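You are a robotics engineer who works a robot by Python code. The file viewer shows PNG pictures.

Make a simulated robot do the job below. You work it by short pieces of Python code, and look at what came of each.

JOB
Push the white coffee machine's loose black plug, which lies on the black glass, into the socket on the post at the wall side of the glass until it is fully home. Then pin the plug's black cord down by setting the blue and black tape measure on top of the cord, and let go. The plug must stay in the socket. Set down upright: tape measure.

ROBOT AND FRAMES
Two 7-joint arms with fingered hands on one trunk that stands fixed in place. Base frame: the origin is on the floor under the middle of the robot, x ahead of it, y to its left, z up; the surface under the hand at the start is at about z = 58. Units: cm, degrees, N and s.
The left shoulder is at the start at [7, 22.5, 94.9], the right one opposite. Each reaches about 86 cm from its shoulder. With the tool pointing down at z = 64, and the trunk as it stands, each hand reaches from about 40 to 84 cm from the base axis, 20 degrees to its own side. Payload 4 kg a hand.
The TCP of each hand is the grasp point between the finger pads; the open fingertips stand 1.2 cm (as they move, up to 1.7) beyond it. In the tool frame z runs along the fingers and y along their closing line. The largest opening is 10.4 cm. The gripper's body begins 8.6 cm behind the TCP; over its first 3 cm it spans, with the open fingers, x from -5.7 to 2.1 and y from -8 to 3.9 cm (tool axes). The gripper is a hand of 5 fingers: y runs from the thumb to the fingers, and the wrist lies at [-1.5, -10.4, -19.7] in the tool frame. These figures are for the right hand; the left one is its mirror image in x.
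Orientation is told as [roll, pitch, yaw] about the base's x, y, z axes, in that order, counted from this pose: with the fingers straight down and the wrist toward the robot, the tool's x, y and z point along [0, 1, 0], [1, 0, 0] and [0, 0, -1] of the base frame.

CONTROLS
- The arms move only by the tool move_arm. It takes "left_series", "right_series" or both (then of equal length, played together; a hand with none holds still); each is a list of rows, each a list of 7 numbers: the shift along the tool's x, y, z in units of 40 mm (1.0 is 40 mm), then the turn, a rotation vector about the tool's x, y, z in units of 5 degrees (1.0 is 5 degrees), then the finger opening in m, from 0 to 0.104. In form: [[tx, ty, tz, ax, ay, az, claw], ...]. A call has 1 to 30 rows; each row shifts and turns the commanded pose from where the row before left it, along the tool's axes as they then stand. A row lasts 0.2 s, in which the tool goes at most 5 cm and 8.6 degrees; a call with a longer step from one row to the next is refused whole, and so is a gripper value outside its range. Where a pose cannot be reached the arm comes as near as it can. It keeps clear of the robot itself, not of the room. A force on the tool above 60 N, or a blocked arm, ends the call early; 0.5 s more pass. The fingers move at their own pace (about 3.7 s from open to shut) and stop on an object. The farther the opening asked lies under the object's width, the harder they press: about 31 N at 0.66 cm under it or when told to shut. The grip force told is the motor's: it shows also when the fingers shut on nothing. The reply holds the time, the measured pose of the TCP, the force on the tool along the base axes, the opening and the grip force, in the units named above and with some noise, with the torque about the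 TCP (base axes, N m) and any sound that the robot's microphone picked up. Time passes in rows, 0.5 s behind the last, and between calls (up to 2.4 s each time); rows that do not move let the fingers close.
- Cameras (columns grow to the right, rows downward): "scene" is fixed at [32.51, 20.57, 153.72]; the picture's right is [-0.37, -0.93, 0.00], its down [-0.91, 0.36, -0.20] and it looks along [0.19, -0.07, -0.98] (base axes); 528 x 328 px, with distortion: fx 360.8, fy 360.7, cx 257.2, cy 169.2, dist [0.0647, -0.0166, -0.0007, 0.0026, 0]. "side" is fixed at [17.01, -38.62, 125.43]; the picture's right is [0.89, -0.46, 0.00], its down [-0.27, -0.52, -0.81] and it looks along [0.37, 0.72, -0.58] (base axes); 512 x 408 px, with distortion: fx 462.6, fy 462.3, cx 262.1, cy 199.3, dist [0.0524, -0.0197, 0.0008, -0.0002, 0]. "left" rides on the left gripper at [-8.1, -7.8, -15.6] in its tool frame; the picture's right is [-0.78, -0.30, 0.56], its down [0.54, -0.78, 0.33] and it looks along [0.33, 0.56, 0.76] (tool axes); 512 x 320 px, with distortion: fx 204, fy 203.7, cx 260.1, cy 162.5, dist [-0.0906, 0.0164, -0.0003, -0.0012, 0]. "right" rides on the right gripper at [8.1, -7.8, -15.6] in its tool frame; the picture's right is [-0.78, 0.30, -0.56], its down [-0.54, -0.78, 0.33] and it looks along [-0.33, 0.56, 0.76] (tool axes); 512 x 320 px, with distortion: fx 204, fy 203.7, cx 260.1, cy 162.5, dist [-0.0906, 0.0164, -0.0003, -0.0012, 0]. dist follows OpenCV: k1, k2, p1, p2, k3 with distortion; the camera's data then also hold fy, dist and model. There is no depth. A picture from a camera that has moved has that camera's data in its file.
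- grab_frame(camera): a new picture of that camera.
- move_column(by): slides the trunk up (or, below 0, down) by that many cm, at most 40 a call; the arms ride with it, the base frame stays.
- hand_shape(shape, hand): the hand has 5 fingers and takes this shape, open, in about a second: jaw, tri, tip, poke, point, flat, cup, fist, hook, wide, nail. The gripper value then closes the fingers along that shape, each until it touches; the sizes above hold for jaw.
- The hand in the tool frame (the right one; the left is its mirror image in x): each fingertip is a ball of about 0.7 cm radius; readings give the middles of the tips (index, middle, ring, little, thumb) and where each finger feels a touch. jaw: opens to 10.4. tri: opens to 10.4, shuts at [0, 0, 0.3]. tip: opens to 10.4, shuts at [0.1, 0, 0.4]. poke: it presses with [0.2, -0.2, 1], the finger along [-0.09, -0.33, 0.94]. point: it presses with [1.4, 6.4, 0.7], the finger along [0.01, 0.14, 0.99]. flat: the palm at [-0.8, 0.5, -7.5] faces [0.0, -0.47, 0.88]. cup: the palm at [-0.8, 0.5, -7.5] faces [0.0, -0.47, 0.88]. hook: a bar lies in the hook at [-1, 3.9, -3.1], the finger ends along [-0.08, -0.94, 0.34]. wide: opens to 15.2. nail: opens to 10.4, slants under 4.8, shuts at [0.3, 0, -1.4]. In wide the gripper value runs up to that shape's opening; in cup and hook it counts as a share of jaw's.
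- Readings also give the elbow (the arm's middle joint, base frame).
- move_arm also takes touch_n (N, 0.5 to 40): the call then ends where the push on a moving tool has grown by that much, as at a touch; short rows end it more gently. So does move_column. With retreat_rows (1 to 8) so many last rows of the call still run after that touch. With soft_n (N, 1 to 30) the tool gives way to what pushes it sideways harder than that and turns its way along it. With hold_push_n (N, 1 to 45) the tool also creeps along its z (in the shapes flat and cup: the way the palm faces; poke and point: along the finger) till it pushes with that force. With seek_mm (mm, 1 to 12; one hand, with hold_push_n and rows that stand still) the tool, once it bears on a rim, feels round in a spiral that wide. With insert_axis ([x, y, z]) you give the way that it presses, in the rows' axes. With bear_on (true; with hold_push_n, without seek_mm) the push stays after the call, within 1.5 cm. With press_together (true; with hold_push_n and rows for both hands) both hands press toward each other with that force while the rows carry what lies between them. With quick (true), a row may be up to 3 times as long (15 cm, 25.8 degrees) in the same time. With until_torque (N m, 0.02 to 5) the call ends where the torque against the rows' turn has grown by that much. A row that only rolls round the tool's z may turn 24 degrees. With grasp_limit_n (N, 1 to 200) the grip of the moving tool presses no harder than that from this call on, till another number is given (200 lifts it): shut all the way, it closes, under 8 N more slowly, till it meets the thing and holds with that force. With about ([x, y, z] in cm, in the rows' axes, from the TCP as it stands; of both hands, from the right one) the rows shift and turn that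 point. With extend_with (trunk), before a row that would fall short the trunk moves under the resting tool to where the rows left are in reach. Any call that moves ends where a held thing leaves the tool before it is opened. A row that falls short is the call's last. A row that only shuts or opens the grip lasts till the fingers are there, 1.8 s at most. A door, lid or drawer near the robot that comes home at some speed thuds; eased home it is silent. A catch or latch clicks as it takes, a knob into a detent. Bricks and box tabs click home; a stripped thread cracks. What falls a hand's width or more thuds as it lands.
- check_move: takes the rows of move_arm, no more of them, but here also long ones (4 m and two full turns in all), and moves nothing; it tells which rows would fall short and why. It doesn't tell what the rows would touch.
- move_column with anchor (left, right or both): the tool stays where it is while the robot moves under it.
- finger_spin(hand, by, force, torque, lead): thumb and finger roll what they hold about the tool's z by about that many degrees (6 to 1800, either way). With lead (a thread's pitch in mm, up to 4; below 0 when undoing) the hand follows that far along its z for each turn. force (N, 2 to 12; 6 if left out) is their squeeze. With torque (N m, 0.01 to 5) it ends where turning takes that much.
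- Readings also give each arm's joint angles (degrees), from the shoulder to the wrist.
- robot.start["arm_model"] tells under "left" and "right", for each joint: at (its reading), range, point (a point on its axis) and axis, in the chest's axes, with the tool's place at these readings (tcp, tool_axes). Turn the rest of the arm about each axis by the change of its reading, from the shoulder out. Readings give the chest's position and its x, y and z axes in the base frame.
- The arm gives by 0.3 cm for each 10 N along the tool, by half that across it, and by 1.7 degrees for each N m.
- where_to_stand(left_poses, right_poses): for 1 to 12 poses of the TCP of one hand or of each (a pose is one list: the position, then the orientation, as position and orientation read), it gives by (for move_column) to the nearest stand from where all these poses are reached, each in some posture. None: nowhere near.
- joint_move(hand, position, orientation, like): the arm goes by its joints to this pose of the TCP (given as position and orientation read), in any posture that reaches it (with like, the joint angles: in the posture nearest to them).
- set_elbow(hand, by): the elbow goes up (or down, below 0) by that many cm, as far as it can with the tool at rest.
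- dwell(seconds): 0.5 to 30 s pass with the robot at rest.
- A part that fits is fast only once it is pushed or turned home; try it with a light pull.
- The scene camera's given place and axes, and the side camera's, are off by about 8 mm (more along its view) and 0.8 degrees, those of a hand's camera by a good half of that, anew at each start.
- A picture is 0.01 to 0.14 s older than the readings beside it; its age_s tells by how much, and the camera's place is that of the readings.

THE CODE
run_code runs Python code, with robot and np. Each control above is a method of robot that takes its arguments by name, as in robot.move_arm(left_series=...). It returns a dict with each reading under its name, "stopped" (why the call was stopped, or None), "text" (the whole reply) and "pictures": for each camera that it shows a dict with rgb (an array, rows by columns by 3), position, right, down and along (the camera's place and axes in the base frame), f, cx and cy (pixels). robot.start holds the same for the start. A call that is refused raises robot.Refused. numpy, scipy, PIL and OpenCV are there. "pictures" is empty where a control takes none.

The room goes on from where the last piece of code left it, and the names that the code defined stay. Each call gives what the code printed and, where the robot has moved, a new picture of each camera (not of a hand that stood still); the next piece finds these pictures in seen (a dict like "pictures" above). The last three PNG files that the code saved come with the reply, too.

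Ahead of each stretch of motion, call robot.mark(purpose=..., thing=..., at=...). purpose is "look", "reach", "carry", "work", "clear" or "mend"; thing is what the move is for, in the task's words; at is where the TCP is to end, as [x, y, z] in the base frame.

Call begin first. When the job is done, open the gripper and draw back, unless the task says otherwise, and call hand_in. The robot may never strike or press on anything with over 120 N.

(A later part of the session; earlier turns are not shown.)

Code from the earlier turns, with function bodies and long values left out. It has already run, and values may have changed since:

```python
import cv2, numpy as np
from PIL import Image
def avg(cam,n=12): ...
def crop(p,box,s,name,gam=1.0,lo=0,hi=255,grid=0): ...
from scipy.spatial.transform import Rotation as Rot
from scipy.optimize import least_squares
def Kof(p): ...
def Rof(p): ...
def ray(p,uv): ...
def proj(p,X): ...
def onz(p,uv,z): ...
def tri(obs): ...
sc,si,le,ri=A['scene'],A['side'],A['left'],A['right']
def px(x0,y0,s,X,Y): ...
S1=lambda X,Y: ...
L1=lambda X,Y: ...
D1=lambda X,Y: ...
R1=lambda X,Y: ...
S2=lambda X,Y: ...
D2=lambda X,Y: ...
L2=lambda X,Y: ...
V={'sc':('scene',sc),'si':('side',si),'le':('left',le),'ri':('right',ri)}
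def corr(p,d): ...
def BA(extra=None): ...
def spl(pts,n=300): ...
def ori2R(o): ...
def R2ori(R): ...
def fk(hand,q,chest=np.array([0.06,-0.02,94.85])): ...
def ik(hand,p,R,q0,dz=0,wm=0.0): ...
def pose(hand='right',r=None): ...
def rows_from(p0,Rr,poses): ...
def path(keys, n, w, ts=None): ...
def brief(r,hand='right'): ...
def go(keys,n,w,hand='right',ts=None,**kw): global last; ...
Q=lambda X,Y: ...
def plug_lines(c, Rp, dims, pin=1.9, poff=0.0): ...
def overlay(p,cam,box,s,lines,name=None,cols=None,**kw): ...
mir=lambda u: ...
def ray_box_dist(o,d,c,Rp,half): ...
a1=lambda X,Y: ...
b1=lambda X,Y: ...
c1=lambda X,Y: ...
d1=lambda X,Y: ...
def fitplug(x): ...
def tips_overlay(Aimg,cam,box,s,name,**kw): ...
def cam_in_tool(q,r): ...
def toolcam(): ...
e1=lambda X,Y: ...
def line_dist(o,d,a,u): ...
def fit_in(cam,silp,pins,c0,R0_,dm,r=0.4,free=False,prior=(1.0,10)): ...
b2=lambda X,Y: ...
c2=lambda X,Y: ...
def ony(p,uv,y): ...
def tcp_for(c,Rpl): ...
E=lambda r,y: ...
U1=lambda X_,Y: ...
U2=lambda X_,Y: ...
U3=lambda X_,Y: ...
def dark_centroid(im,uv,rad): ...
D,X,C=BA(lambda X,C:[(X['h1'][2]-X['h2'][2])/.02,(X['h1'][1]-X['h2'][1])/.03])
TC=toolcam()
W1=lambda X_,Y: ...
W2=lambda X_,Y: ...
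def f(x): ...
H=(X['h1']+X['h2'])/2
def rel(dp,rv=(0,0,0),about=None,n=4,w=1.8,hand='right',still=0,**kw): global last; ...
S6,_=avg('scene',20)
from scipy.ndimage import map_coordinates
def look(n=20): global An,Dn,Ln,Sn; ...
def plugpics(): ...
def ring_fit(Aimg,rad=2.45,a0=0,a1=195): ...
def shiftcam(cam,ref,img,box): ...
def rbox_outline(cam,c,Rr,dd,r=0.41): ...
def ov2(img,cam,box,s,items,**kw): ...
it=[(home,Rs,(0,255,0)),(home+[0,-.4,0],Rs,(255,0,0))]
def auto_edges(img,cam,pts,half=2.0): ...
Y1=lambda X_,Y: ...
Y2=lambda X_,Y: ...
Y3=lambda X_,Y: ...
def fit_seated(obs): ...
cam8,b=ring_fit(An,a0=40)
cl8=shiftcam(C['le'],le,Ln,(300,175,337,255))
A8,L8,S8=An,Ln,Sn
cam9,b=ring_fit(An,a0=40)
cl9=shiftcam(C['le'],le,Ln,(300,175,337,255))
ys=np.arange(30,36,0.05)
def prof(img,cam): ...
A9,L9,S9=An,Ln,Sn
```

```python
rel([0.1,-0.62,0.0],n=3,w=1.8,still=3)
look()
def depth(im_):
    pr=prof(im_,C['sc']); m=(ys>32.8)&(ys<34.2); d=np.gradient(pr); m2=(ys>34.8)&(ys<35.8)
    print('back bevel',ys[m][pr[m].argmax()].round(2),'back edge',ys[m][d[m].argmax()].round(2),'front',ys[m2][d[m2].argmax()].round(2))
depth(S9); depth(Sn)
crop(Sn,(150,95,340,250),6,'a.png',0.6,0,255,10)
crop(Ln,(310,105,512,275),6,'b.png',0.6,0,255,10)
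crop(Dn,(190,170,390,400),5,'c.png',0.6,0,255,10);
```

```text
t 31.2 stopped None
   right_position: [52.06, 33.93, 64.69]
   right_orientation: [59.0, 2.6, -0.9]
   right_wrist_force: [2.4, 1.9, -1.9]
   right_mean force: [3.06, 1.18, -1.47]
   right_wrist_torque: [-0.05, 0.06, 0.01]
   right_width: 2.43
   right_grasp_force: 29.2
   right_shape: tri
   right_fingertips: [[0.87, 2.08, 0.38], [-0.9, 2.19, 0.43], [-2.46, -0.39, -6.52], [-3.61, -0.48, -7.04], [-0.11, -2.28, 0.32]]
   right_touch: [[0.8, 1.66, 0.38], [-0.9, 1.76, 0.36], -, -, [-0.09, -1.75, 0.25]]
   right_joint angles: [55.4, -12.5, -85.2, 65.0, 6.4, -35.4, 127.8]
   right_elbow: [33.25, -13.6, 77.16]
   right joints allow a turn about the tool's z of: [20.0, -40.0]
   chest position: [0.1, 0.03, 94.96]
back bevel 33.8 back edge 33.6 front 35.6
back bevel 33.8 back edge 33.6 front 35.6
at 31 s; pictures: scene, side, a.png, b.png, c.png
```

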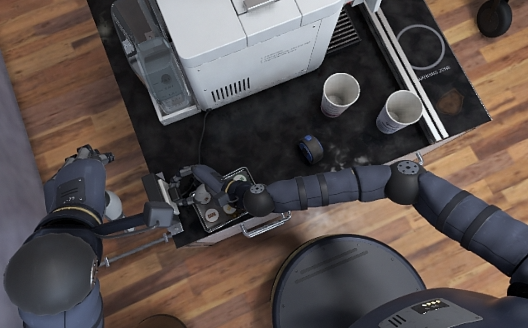

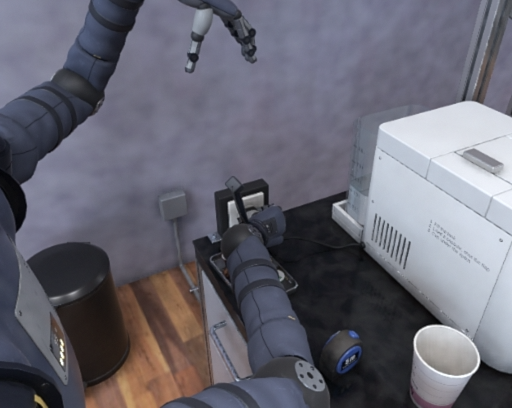

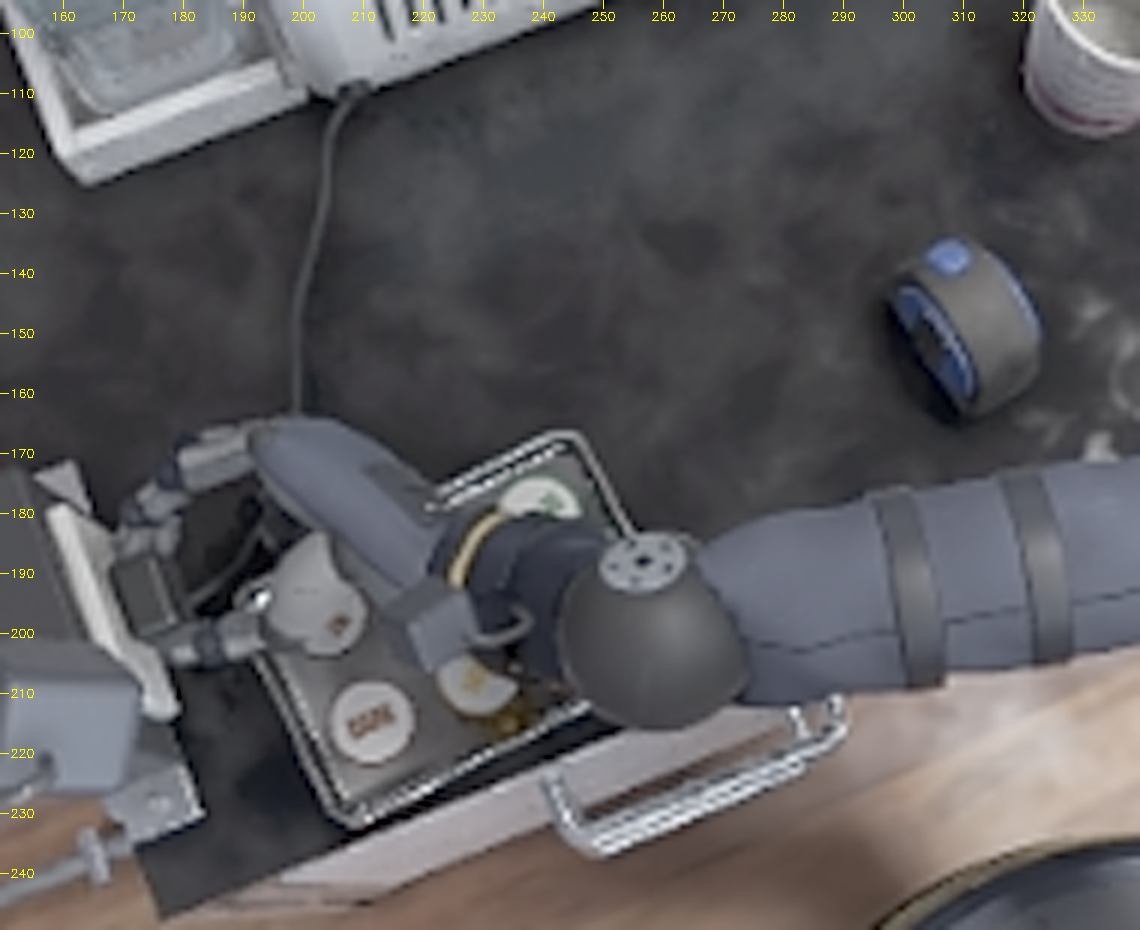

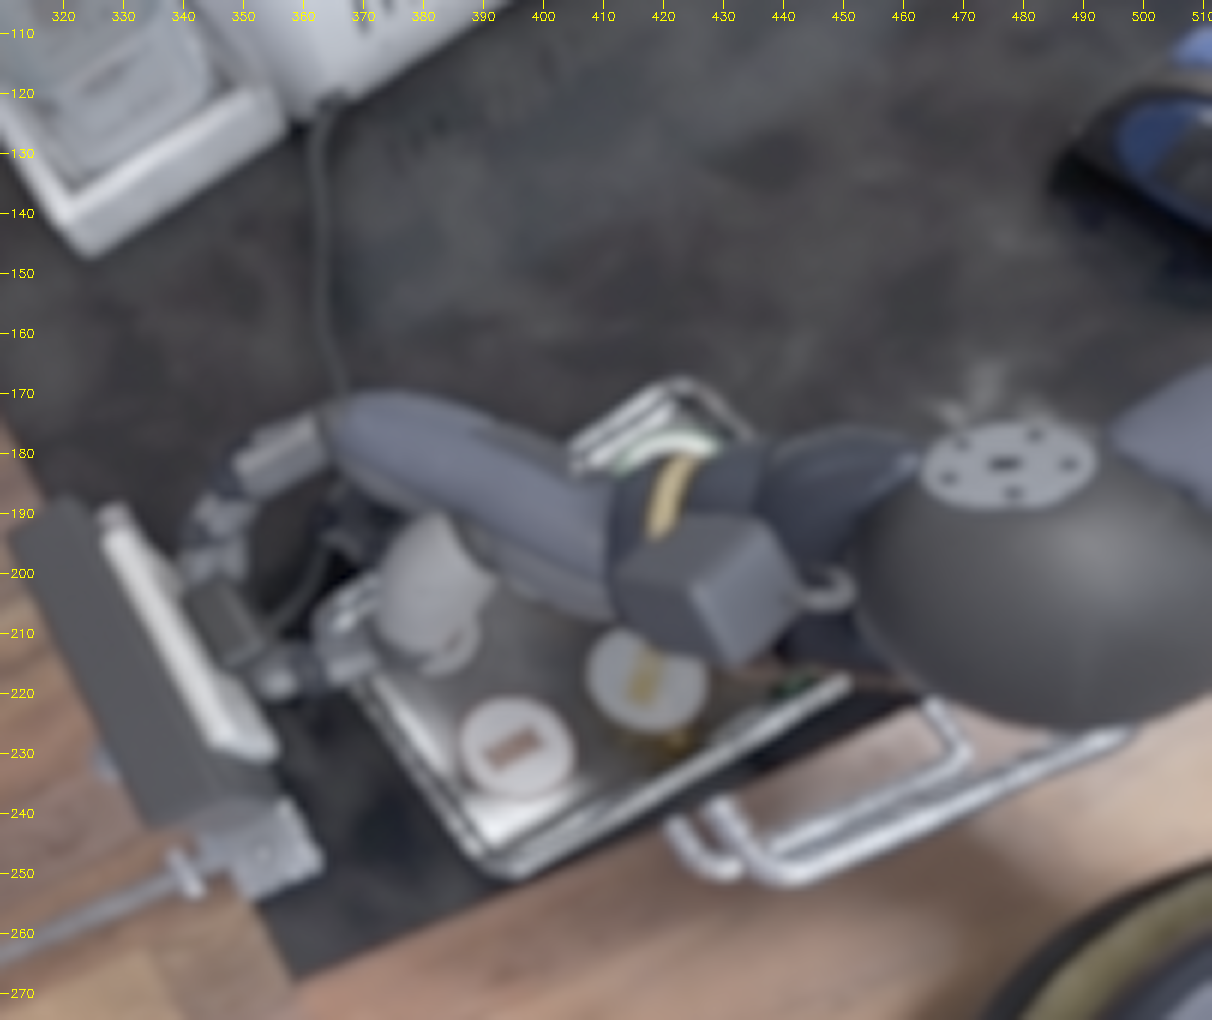

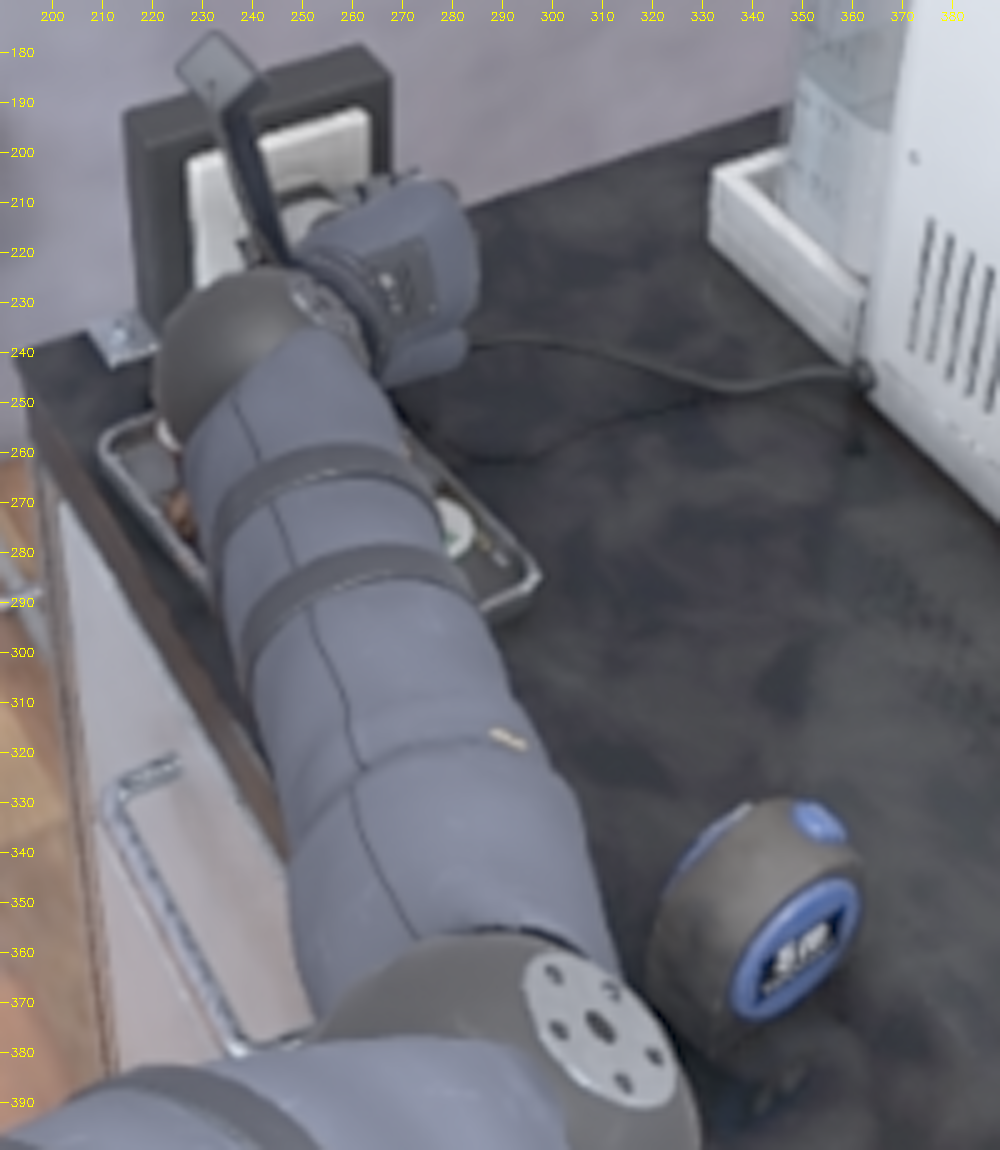

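```python
p,R=pose()
park=np.array([53,-24,88.])
keys=[(p,R),(p+[0,-4.2,3.2],R),(np.array([52.3,14,78]),ori2R([38,0,0])),(park,ori2R([5,0,5]))]
pp=[(p,R,5.2)]+path(keys,22,5.2); rows=rows_from(p,R,pp)
print(np.abs(np.array(rows)).max(0),np.linalg.norm(np.array(rows)[:,:3],axis=1).max()); print(robot.check_move(right_series=rows)['text'])
robot.mark(purpose='clear',thing='black plug',at=[float(v) for v in park])
last=robot.move_arm(right_series=rows); brief(last)
look(30); depth(Sn)
crop(Sn,(150,95,340,250),6,'a.png',0.6,0,255,10)
crop(Ln,(310,105,512,275),6,'b.png',0.6,0,255,10)
crop(Dn,(190,170,390,400),5,'c.png',0.6,0,255,10);
A10,L10,S10,D10=An,Ln,Sn,Dn
```

```text
[0.88 0.04 0.89 0.04 0.8  0.1  0.05] 0.9850819888686603
every row is in reach
right fingertips at the last pose, as now bent (base frame): [[54.7, -23.2, 87.6], [54.9, -24.9, 87.4], [52.5, -27.3, 94.1], [52.4, -28.6, 94.5], [50.4, -24.5, 87.6]]
t 37.0 stopped None
   right_position: [52.64, -24.31, 87.81]
   right_orientation: [5.4, -0.1, 4.9]
   right_wrist_force: [-0.3, 0.4, -0.4]
   right_wrist_torque: [0.0, -0.04, -0.01]
   right_width: 5.25
   right_grasp_force: 0.0
   right_shape: tri
   right_fingertips: [[0.75, 3.38, 0.43], [-0.82, 3.24, 0.45], [-2.56, -0.72, -5.54], [-3.72, -0.83, -6.2], [0.02, -3.4, 0.34]]
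   right_joint angles: [100.3, 63.4, -79.2, 114.4, 78.6, -77.4, 49.4]
   right_elbow: [23.14, -51.18, 98.32]
   right joints allow a turn about the tool's z of: [150.0, -190.0]
   chest position: [-0.08, 0.03, 95.07]
back bevel 33.8 back edge 33.6 front 35.6
at 37 s; pictures: scene, right, side, a.png, b.png, c.png
```

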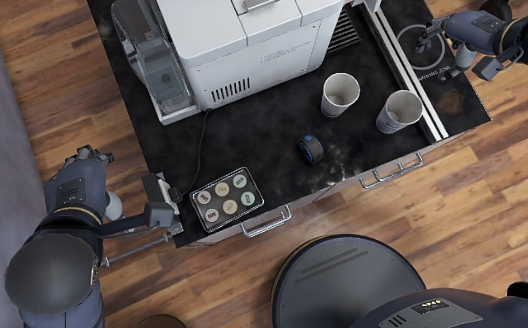

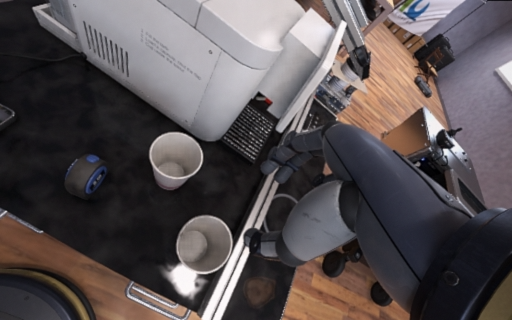

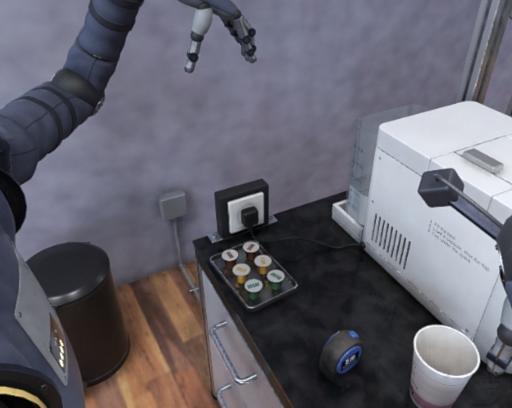

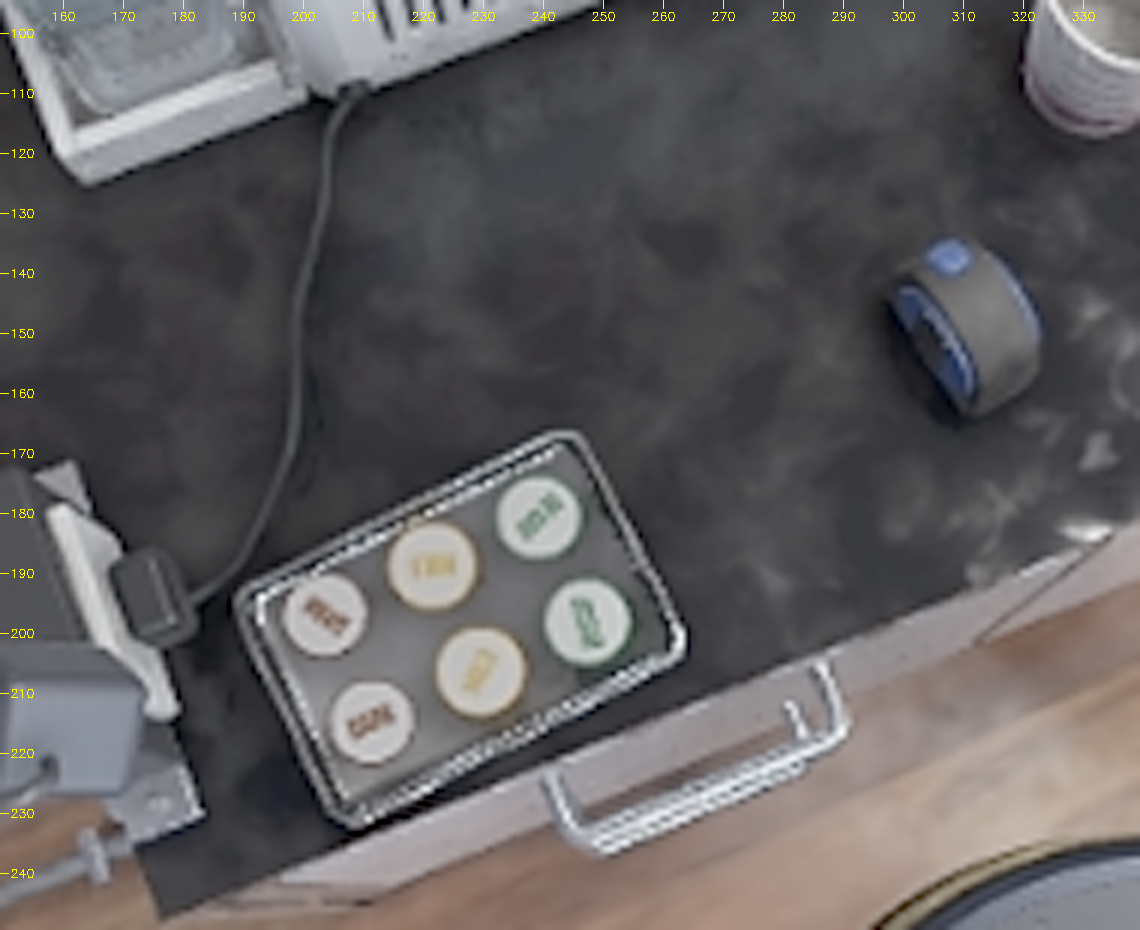

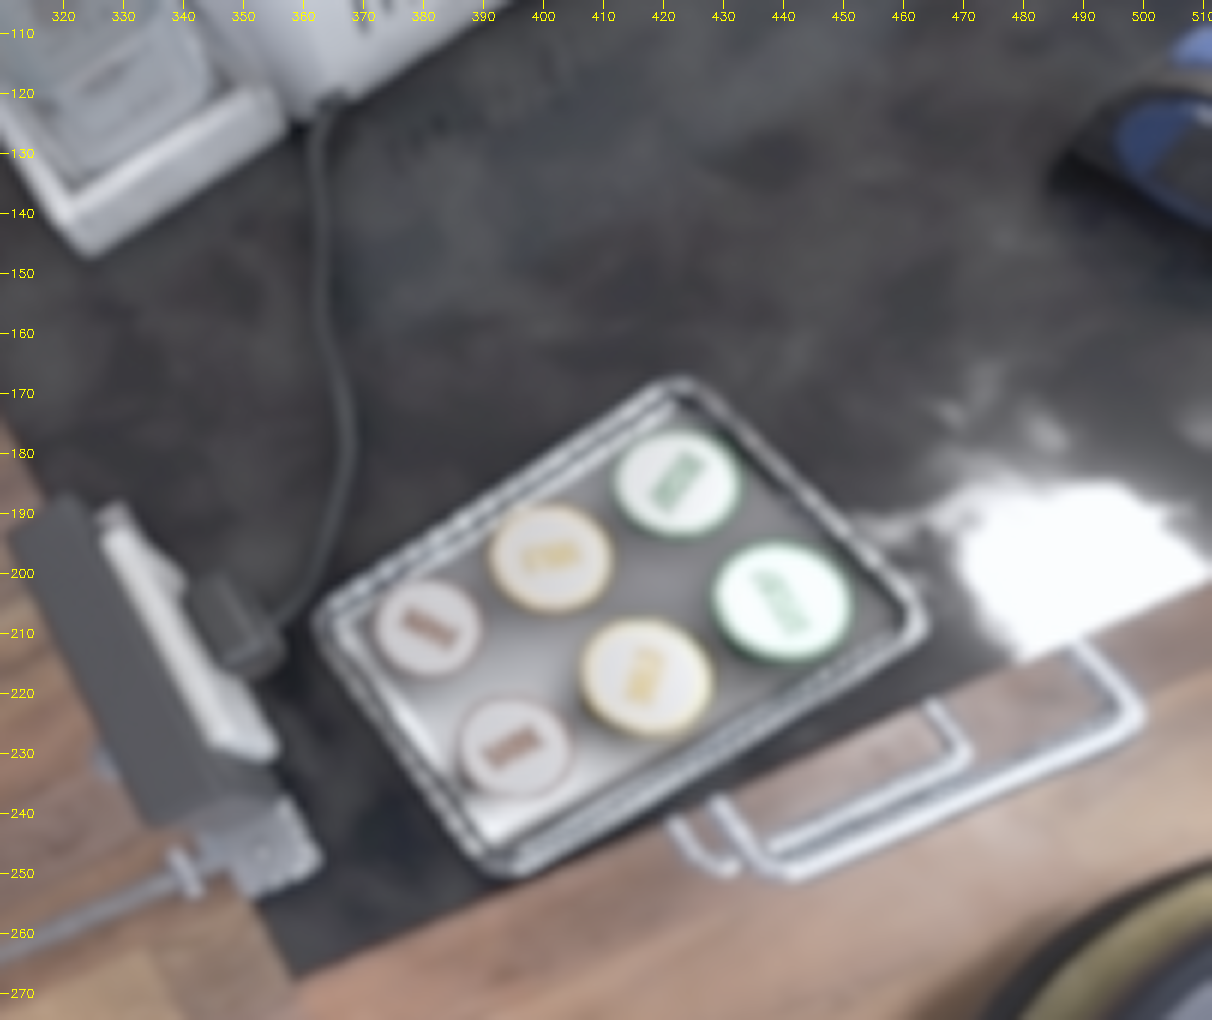

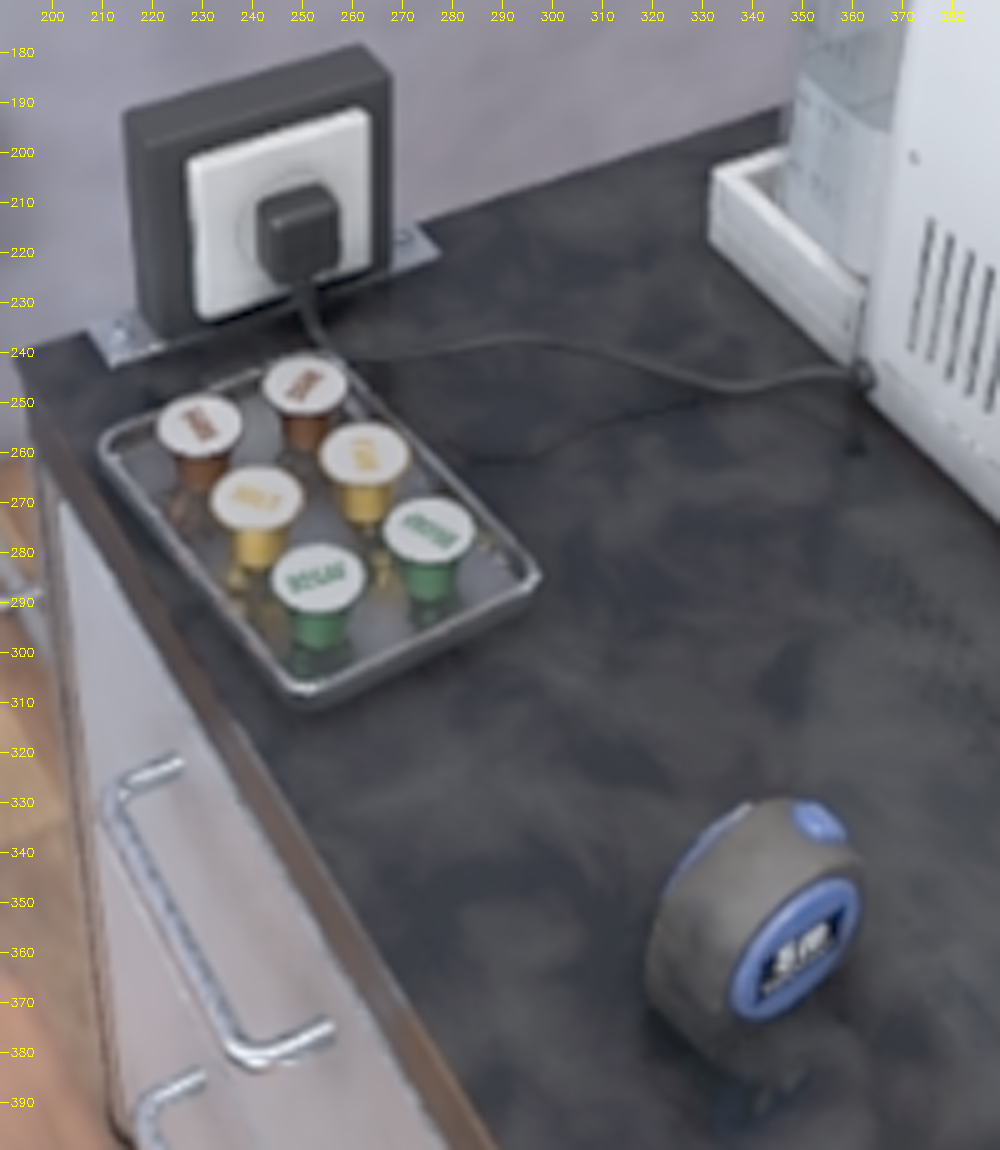

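```python
Z1=lambda X_,Y:px(150,95,6,X_,Y); Z3=lambda X_,Y:px(190,170,5,X_,Y)
def cord3d(cA,ptsA,cB,ptsB,n=24):
    a=spl(ptsA,n); rb=[ray(cB,u) for u in spl(ptsB,500)]; ob=rb[0][0]; db=np.array([r[1] for r in rb]); out=[]
    for uv in a:
        o,d=ray(cA,uv); nn=np.cross(d,db); e=np.abs(nn@(ob-o))/np.linalg.norm(nn,axis=1)
        t=np.einsum('ij,ij->i',np.cross(ob-o,db),nn)/(nn**2).sum(1); Xs=o+t[:,None]*d
        e[(Xs[:,2]<58)|(Xs[:,2]>63.5)]=9; j=e.argmin(); out.append(np.r_[Xs[j],e[j]])
    return np.array(out)
cord=cord3d(C['sc'],[Z1(*u) for u in [(350,95),(333,125),(326,170),(320,220),(305,275),(297,330),(297,390),(292,450),(272,505),(250,555),(222,586),(195,603)]],C['si'],[Z3(*u) for u in [(858,375),(820,373),(780,380),(740,387),(700,382),(650,366),(600,350),(550,341),(500,340),(450,349),(400,358),(360,358),(330,348),(312,322)]])
print(cord)
V['r10']=('right',A10); C['r10']=corr(A10,D['right'])
crop(A10,(55,140,125,210),14,'a.png',0.7,0,130,5)
crop(S10,(288,125,333,172),20,'b.png',0.7,0,130,5)
crop(D10,(305,318,380,400),12,'c.png',0.7,0,130,5);
```

```text
[[70.85 19.3  60.15  0.01]
 [70.31 20.2  59.82  0.  ]
 [69.54 20.86 59.5   0.01]
 [68.66 21.39 59.17  0.02]
 [67.75 21.88 58.85  0.02]
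 [66.79 22.39 58.7   0.  ]
 [65.8  22.98 58.83  0.01]
 [64.77 23.62 59.19  0.02]
 [63.71 24.23 59.67  0.01]
 [62.57 24.76 60.27  0.  ]
 [61.41 25.21 60.85  0.  ]
 [60.26 25.58 61.33  0.01]
 [59.15 25.92 61.7   0.02]
 [58.08 26.26 61.93  0.01]
 [57.09 26.66 61.93  0.02]
 [56.23 27.16 61.68  0.02]
 [55.51 27.81 61.21  0.01]
 [54.86 28.54 60.66  0.02]
 [54.19 29.29 60.16  0.01]
 [53.5  30.02 59.78  0.01]
 [52.87 30.81 59.49  0.02]
 [52.4  31.73 59.2   0.01]
 [52.08 32.72 59.1   0.01]
 [51.74 33.6  59.92  0.04]]
at 37 s; pictures: a.png, b.png, c.png
```

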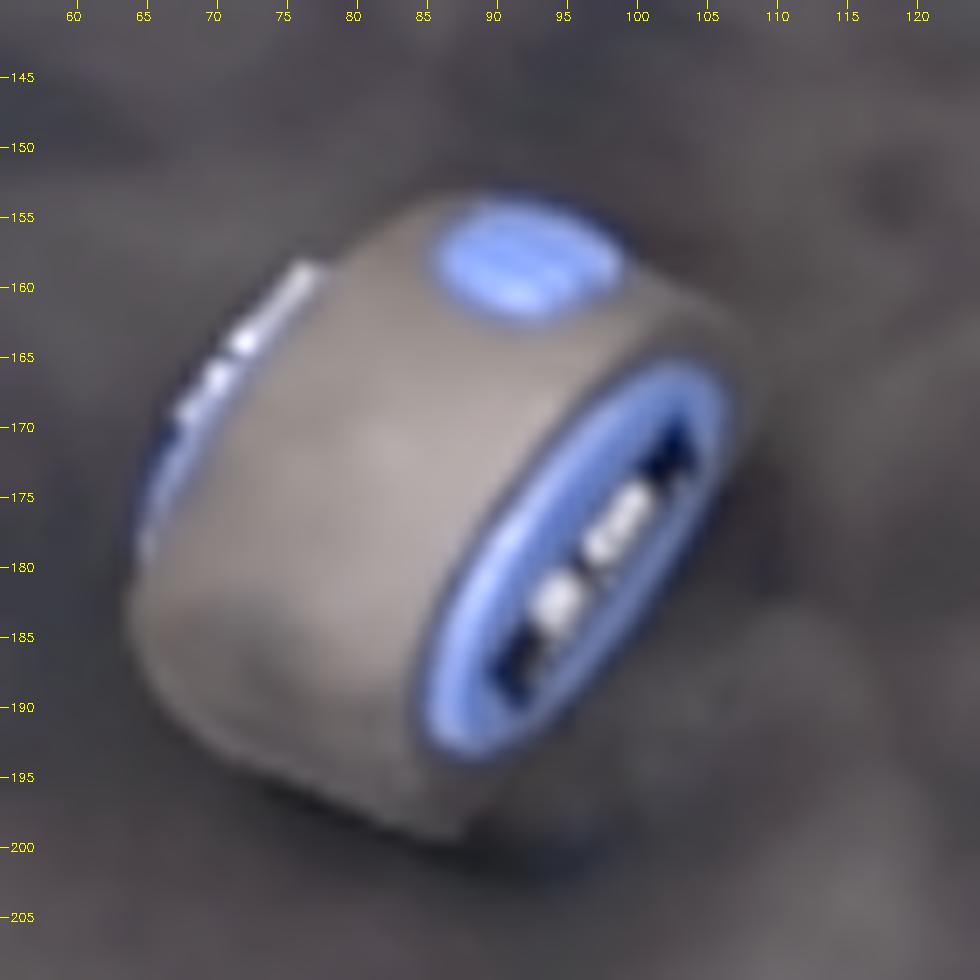

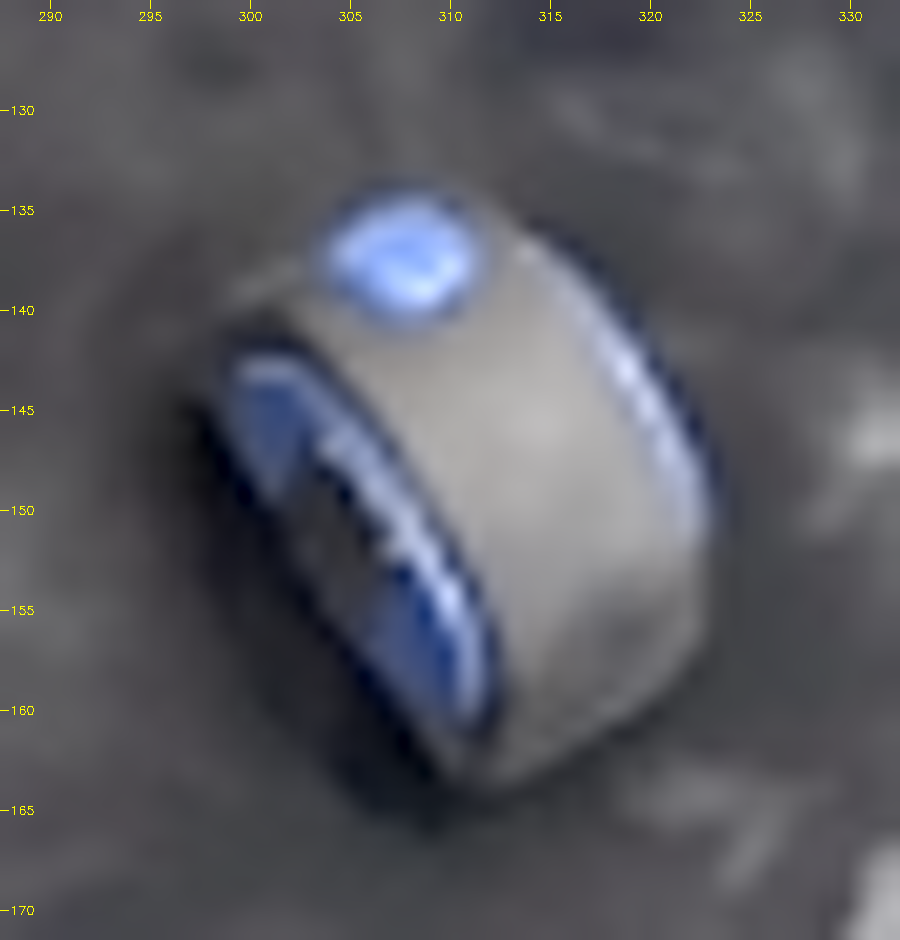

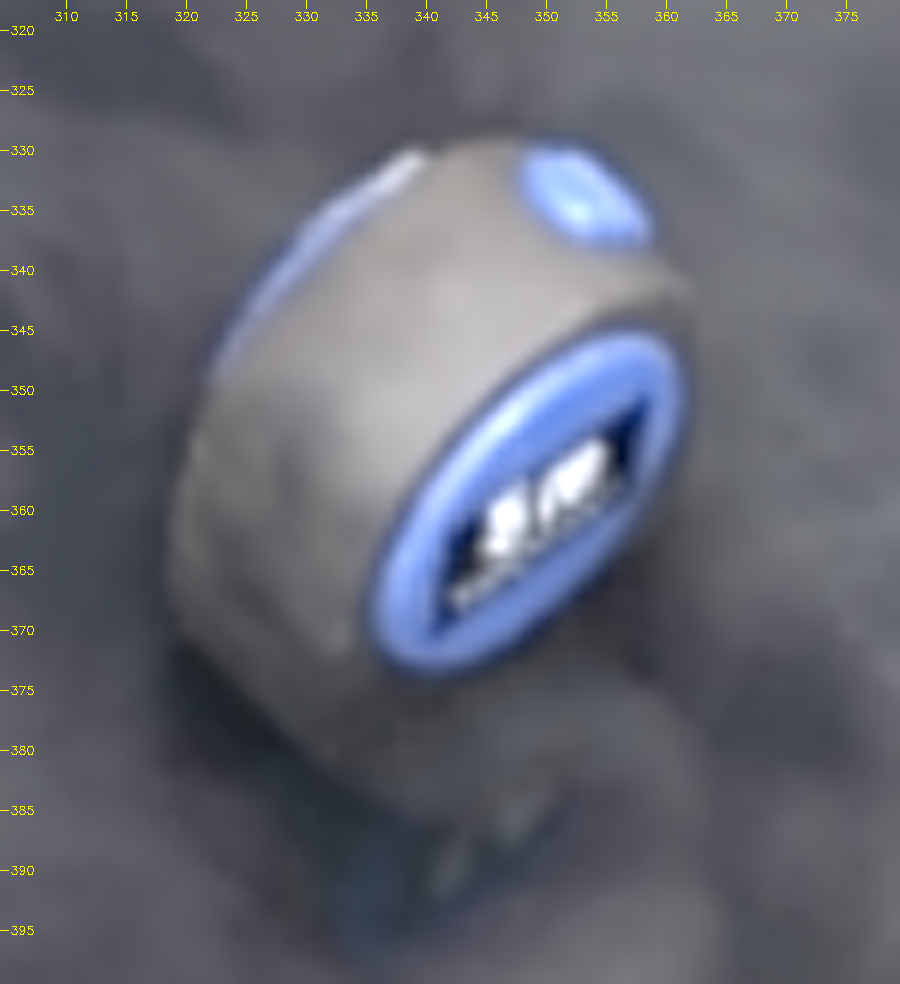

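```python
T1=lambda X_,Y:px(55,140,14,X_,Y); T2=lambda X_,Y:px(288,125,20,X_,Y); T3=lambda X_,Y:px(305,318,12,X_,Y); T4=lambda X_,Y:px(80,220,14,X_,Y)
disc=[(-1,'r10',[T1(*u) for u in [(680,358),(722,385),(725,450),(680,545),(600,655),(520,735),(470,758),(428,730),(430,640),(480,535),(560,440),(630,380)]]),
(-1,'si',[T3(*u) for u in [(635,332),(675,350),(686,410),(655,500),(590,585),(500,655),(435,675),(382,648),(376,580),(420,490),(500,405),(580,348)]]),
(1,'sc',[T2(*u) for u in [(260,348),(218,385),(240,465),(420,705),(465,738),(492,690),(470,570),(410,470),(330,380)]]),
(-1,'sc',[T2(*u) for u in [(570,250),(650,350),(700,440)]]),
(1,'ri',[T4(*u) for u in [(410,220),(360,295),(208,590),(200,675)]]),
(-1,'ri',[T4(*u) for u in [(718,305),(690,420),(630,560),(570,700),(525,757)]])]
an=np.linspace(0,2*np.pi,90,endpoint=False)
def f(x):
    c=x[:3]; a=np.radians(x[3]); u=np.array([np.cos(a),np.sin(a),0]); n=np.array([-np.sin(a),np.cos(a),0]); out=[]
    for s_,v,pts in disc:
        ring=c+x[4]*(np.cos(an)[:,None]*u+np.sin(an)[:,None]*[0,0,1])
        P_=np.vstack([ring+s_*n*x[5]/2,ring+s_*n*(x[5]/2-x[6])]); 
        from scipy.spatial import ConvexHull
        eq=ConvexHull(proj(C[v],P_)).equations
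        out+=[(eq[:,:2]@np.array(uv)+eq[:,2]).max() for uv in pts]
    return np.r_[out,(x[6]-.2)/.1]
s=least_squares(f,[50.3,-2.2,61.8,13,2.7,3.8,.2]); print(s.x,np.abs(s.fun).mean())
tc=s.x[:3]; tyaw=s.x[3]; Rtm=Rot.from_euler('z',tyaw,degrees=True).as_matrix()
def onplane(cam,uv,p0,n):
    o,d=ray(cam,uv); return o+d*((p0-o)@n)/(d@n)
print('button',Rtm.T@(tri([(C['sc'],(307.5,137.6)),(C['ri'],(119.4,239.8)),(C['si'],(353.2,334))])[0]-tc))
print('rear bottom corner',Rtm.T@(tri([(C['si'],(332,381.3)),(C['r10'],T1(462,840))])[0]-tc))
# rectified view of the label side
def rect(img,cam,p0,u,v,ur,vr,s,gam=.7,hi=110):
    a,b=np.meshgrid(np.arange(ur[0],ur[1],1/s),np.arange(vr[1],vr[0],-1/s)); P_=p0+a.reshape(-1,1)*u+b.reshape(-1,1)*v
    uv=proj(cam,P_).astype(np.float32).reshape(*a.shape,2); o=cv2.remap(img['rgb'].astype(np.float32),uv[...,0],uv[...,1],cv2.INTER_CUBIC)
    o=np.ascontiguousarray((np.clip(o/hi,0,1)**gam*255).astype(np.uint8))
    for k in range(int(np.ceil(ur[0])),int(ur[1])+1): X_=int((k-ur[0])*s); cv2.line(o,(X_,0),(X_,8),(255,255,0)); cv2.putText(o,str(k),(X_-8,20),0,.4,(255,255,0))
    for k in range(int(np.ceil(vr[0])),int(vr[1])+1): Y=int((vr[1]-k)*s); cv2.line(o,(0,Y),(8,Y),(255,255,0)); cv2.putText(o,str(k),(10,Y+4),0,.4,(255,255,0))
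    return o
ez=np.array([0,0,1.])
Image.fromarray(np.hstack([rect(si,C['si'],tc-1.6*Rtm[:,1],Rtm[:,0],ez,(-6,6),(-7,5),45,hi=70),rect(A10,C['r10'],tc-1.6*Rtm[:,1],Rtm[:,0],ez,(-6,6),(-7,5),45,hi=70)])).save('a.png')
Image.fromarray(np.hstack([rect(ri,C['ri'],tc,Rtm[:,0],Rtm[:,1],(-6,6),(-6,6),45,hi=90),rect(sc,C['sc'],tc+1.6*Rtm[:,1],Rtm[:,0],ez,(-6,6),(-7,5),45,hi=60)])).save('b.png')
```

```text
[50.33 -2.04 61.83  8.37  2.78  3.95  0.26] 0.49108783939792156
button [2.36 0.09 2.64]
rear bottom corner [-3.24 -1.79 -3.06]
at 37 s; pictures: a.png, b.png
```

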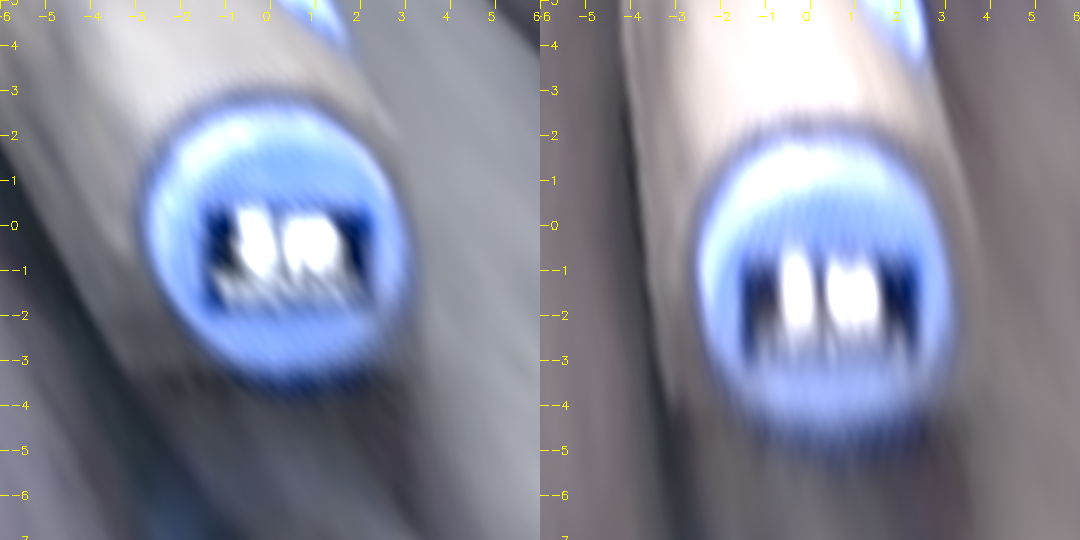

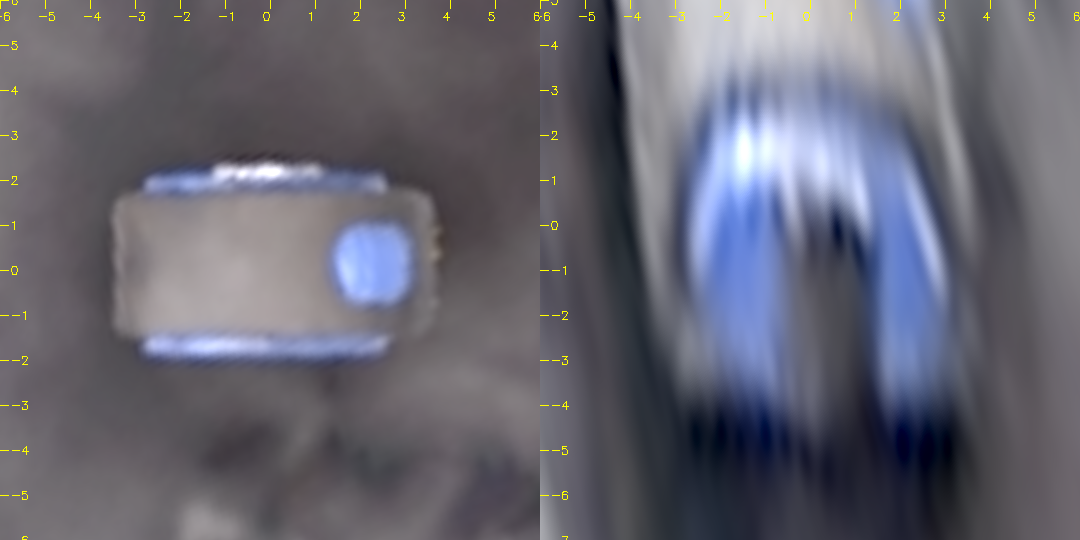

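```python
print('ring joint',onplane(TC,(317,180),np.array([-2.3,0,0]),np.array([1.,0,0])),'index PIP back',onplane(TC,(288,137),np.array([1,0,0]),np.array([1.,0,0])))
print('tank corner',tri([(C['sc'],S1(235,428)),(C['r4'],U1(385,397))]))
p,R=pose('left')
for tilt in (10,20):
    Gt=ori2R([tilt,0,tyaw-90]); gt=tc+Rtm@np.array([-0.1,0.2,1.4])
    Pt=ori2R([tilt,0,-35]); pt=np.array([64.8,22.4,63.8])
    keys=[(np.array([48.8,8,82]),ori2R([tilt*.7,0,-62])),(gt+[0,0,7.5],Gt)]
    ps=path([(p,R)]+keys,16,6.2)+[(gt,Gt,6.2),(gt+[0,0,5],Gt,3),(pt+[0,0,5],Pt,3),(pt,Pt,3)]
    print(tilt,robot.check_move(left_series=rows_from(p,R,ps))['text'])
    q=np.array(last['left_joint angles'])
    for k,(a,b,_) in enumerate(ps):
        q,e,pts=ik('left',np.array(a),b,q,0,0.02)
        if k in(8,15,16,19): print('  ',q.round(),round(e,2),pts[3].round(),pts[5].round())
```

```text
ring joint [-2.3   2.25 -3.6 ] index PIP back [ 1.    5.74 -2.13]
tank corner (array([72.31, 21.68, 62.66]), [[-0.3, 0.1], [0.7, -0.1]])
10 every row is in reach
left fingertips at the last pose, as now bent (base frame): [[69.2, 18.6, 63.3], [70.2, 19.9, 63.5], [71.2, 21.2, 64.2], [71.6, 22.3, 66.3], [59.9, 25.8, 63.6]]
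   [ 80.  48. -57. 119.  81. -81.  14.] 0.0 [30. 46. 92.] [ 42.  21. 105.]
   [ 68.  28. -71. 104.  71. -65. -14.] 0.0 [35. 36. 84.] [47.  8. 90.]
   [ 61.  28. -74. 101.  66. -57. -17.] 0.0 [34. 36. 81.] [47.  8. 83.]
   [ 61.  44. -67.  86.  58. -54.   3.] 0.0 [29. 44. 84.] [55. 27. 83.]
20 every row is in reach
left fingertips at the last pose, as now bent (base frame): [[69.2, 18.6, 63.2], [70.2, 19.9, 63.7], [71.1, 21.0, 64.7], [71.3, 21.8, 67.0], [59.9, 25.8, 63.6]]
   [ 81.  48. -59. 122.  75. -81.  15.] 0.0 [30. 46. 92.] [ 40.  19. 105.]
   [ 68.  30. -74. 111.  59. -62.  -9.] 0.0 [35. 37. 84.] [43.  8. 90.]
   [ 61.  30. -78. 107.  52. -55. -10.] 0.0 [33. 37. 81.] [43.  8. 82.]
   [ 62.  44. -70.  91.  44. -56.  10.] 0.0 [29. 44. 84.] [53. 24. 83.]
at 37 s; pictures: scene, side
```

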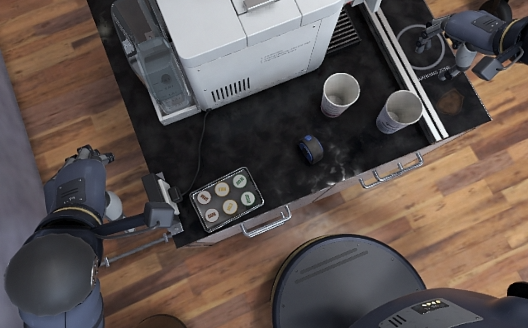

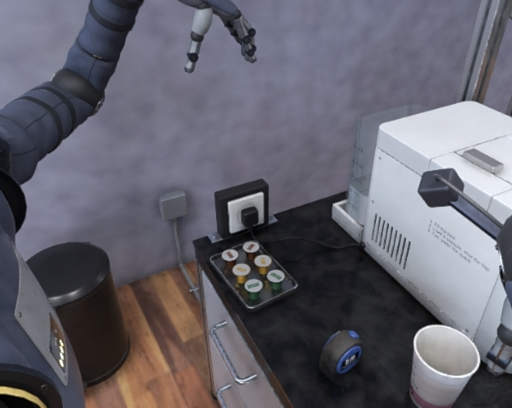

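```python
tilt=18
Gt=ori2R([tilt,0,tyaw-90]); gt=tc+Rtm@np.array([-0.1,0.2,1.3])
robot.mark(purpose='reach',thing='tape measure',at=[float(v) for v in gt])
last=robot.hand_shape(shape='tri',hand='left')
go([(np.array([48.8,7,81]),ori2R([13,0,-64])),(gt+[0,0,6],Gt)],19,6.0,hand='left')
look(); L11=Ln; rd11=last; C11=corr(L11,D['left'])
def tape_ov(img,cam,box,s,c,Rm,extra=None,**kw):
    im=crop(img,box,s,None,**kw)
    def pl_(P_,col,cl=True): cv2.polylines(im,[((proj(cam,P_)-box[:2]+.5)*s).round().astype(np.int32)],cl,col,1,cv2.LINE_AA)
    for s_ in(-1,1): pl_(c+np.c_[2.75*np.cos(an),0*an+s_*1.95,2.75*np.sin(an)]@Rm.T,(255,0,0))
    pl_(c+np.array([[-3.4,-1.65,-3.4],[3.5,-1.65,-3.4],[3.5,1.65,-3.4],[-3.4,1.65,-3.4]])@Rm.T,(0,255,0))
    if extra is not None: pl_(extra,(255,255,0),False)
    return im
Image.fromarray(tape_ov(L11,C11,(170,110,370,290),6,tc,Rtm,gam=.6,hi=160,grid=10)).save('a.png')
```

```text
t 42.1 stopped None
   left_position: [50.17, -1.89, 69.17]
   left_orientation: [17.7, 0.1, -81.6]
   left_wrist_force: [1.3, -0.5, -0.1]
   left_wrist_torque: [-0.01, 0.01, 0.02]
   left_width: 5.91
   left_grasp_force: 0.0
   left_shape: tri
   left_fingertips: [[-0.92, 3.68, 0.45], [0.9, 3.68, 0.4], [2.52, -0.68, -5.5], [3.67, -0.83, -6.11], [-0.03, -3.67, 0.31]]
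   left_joint angles: [58.6, 26.7, -64.8, 108.9, 57.0, -67.7, -14.8]
   left_elbow: [33.2, 35.7, 80.1]
   left joints allow a turn about the tool's z of: [180.0, -110.0]
   chest position: [-0.08, 0.01, 95.12]
at 42 s; pictures: scene, left, side, a.png
```

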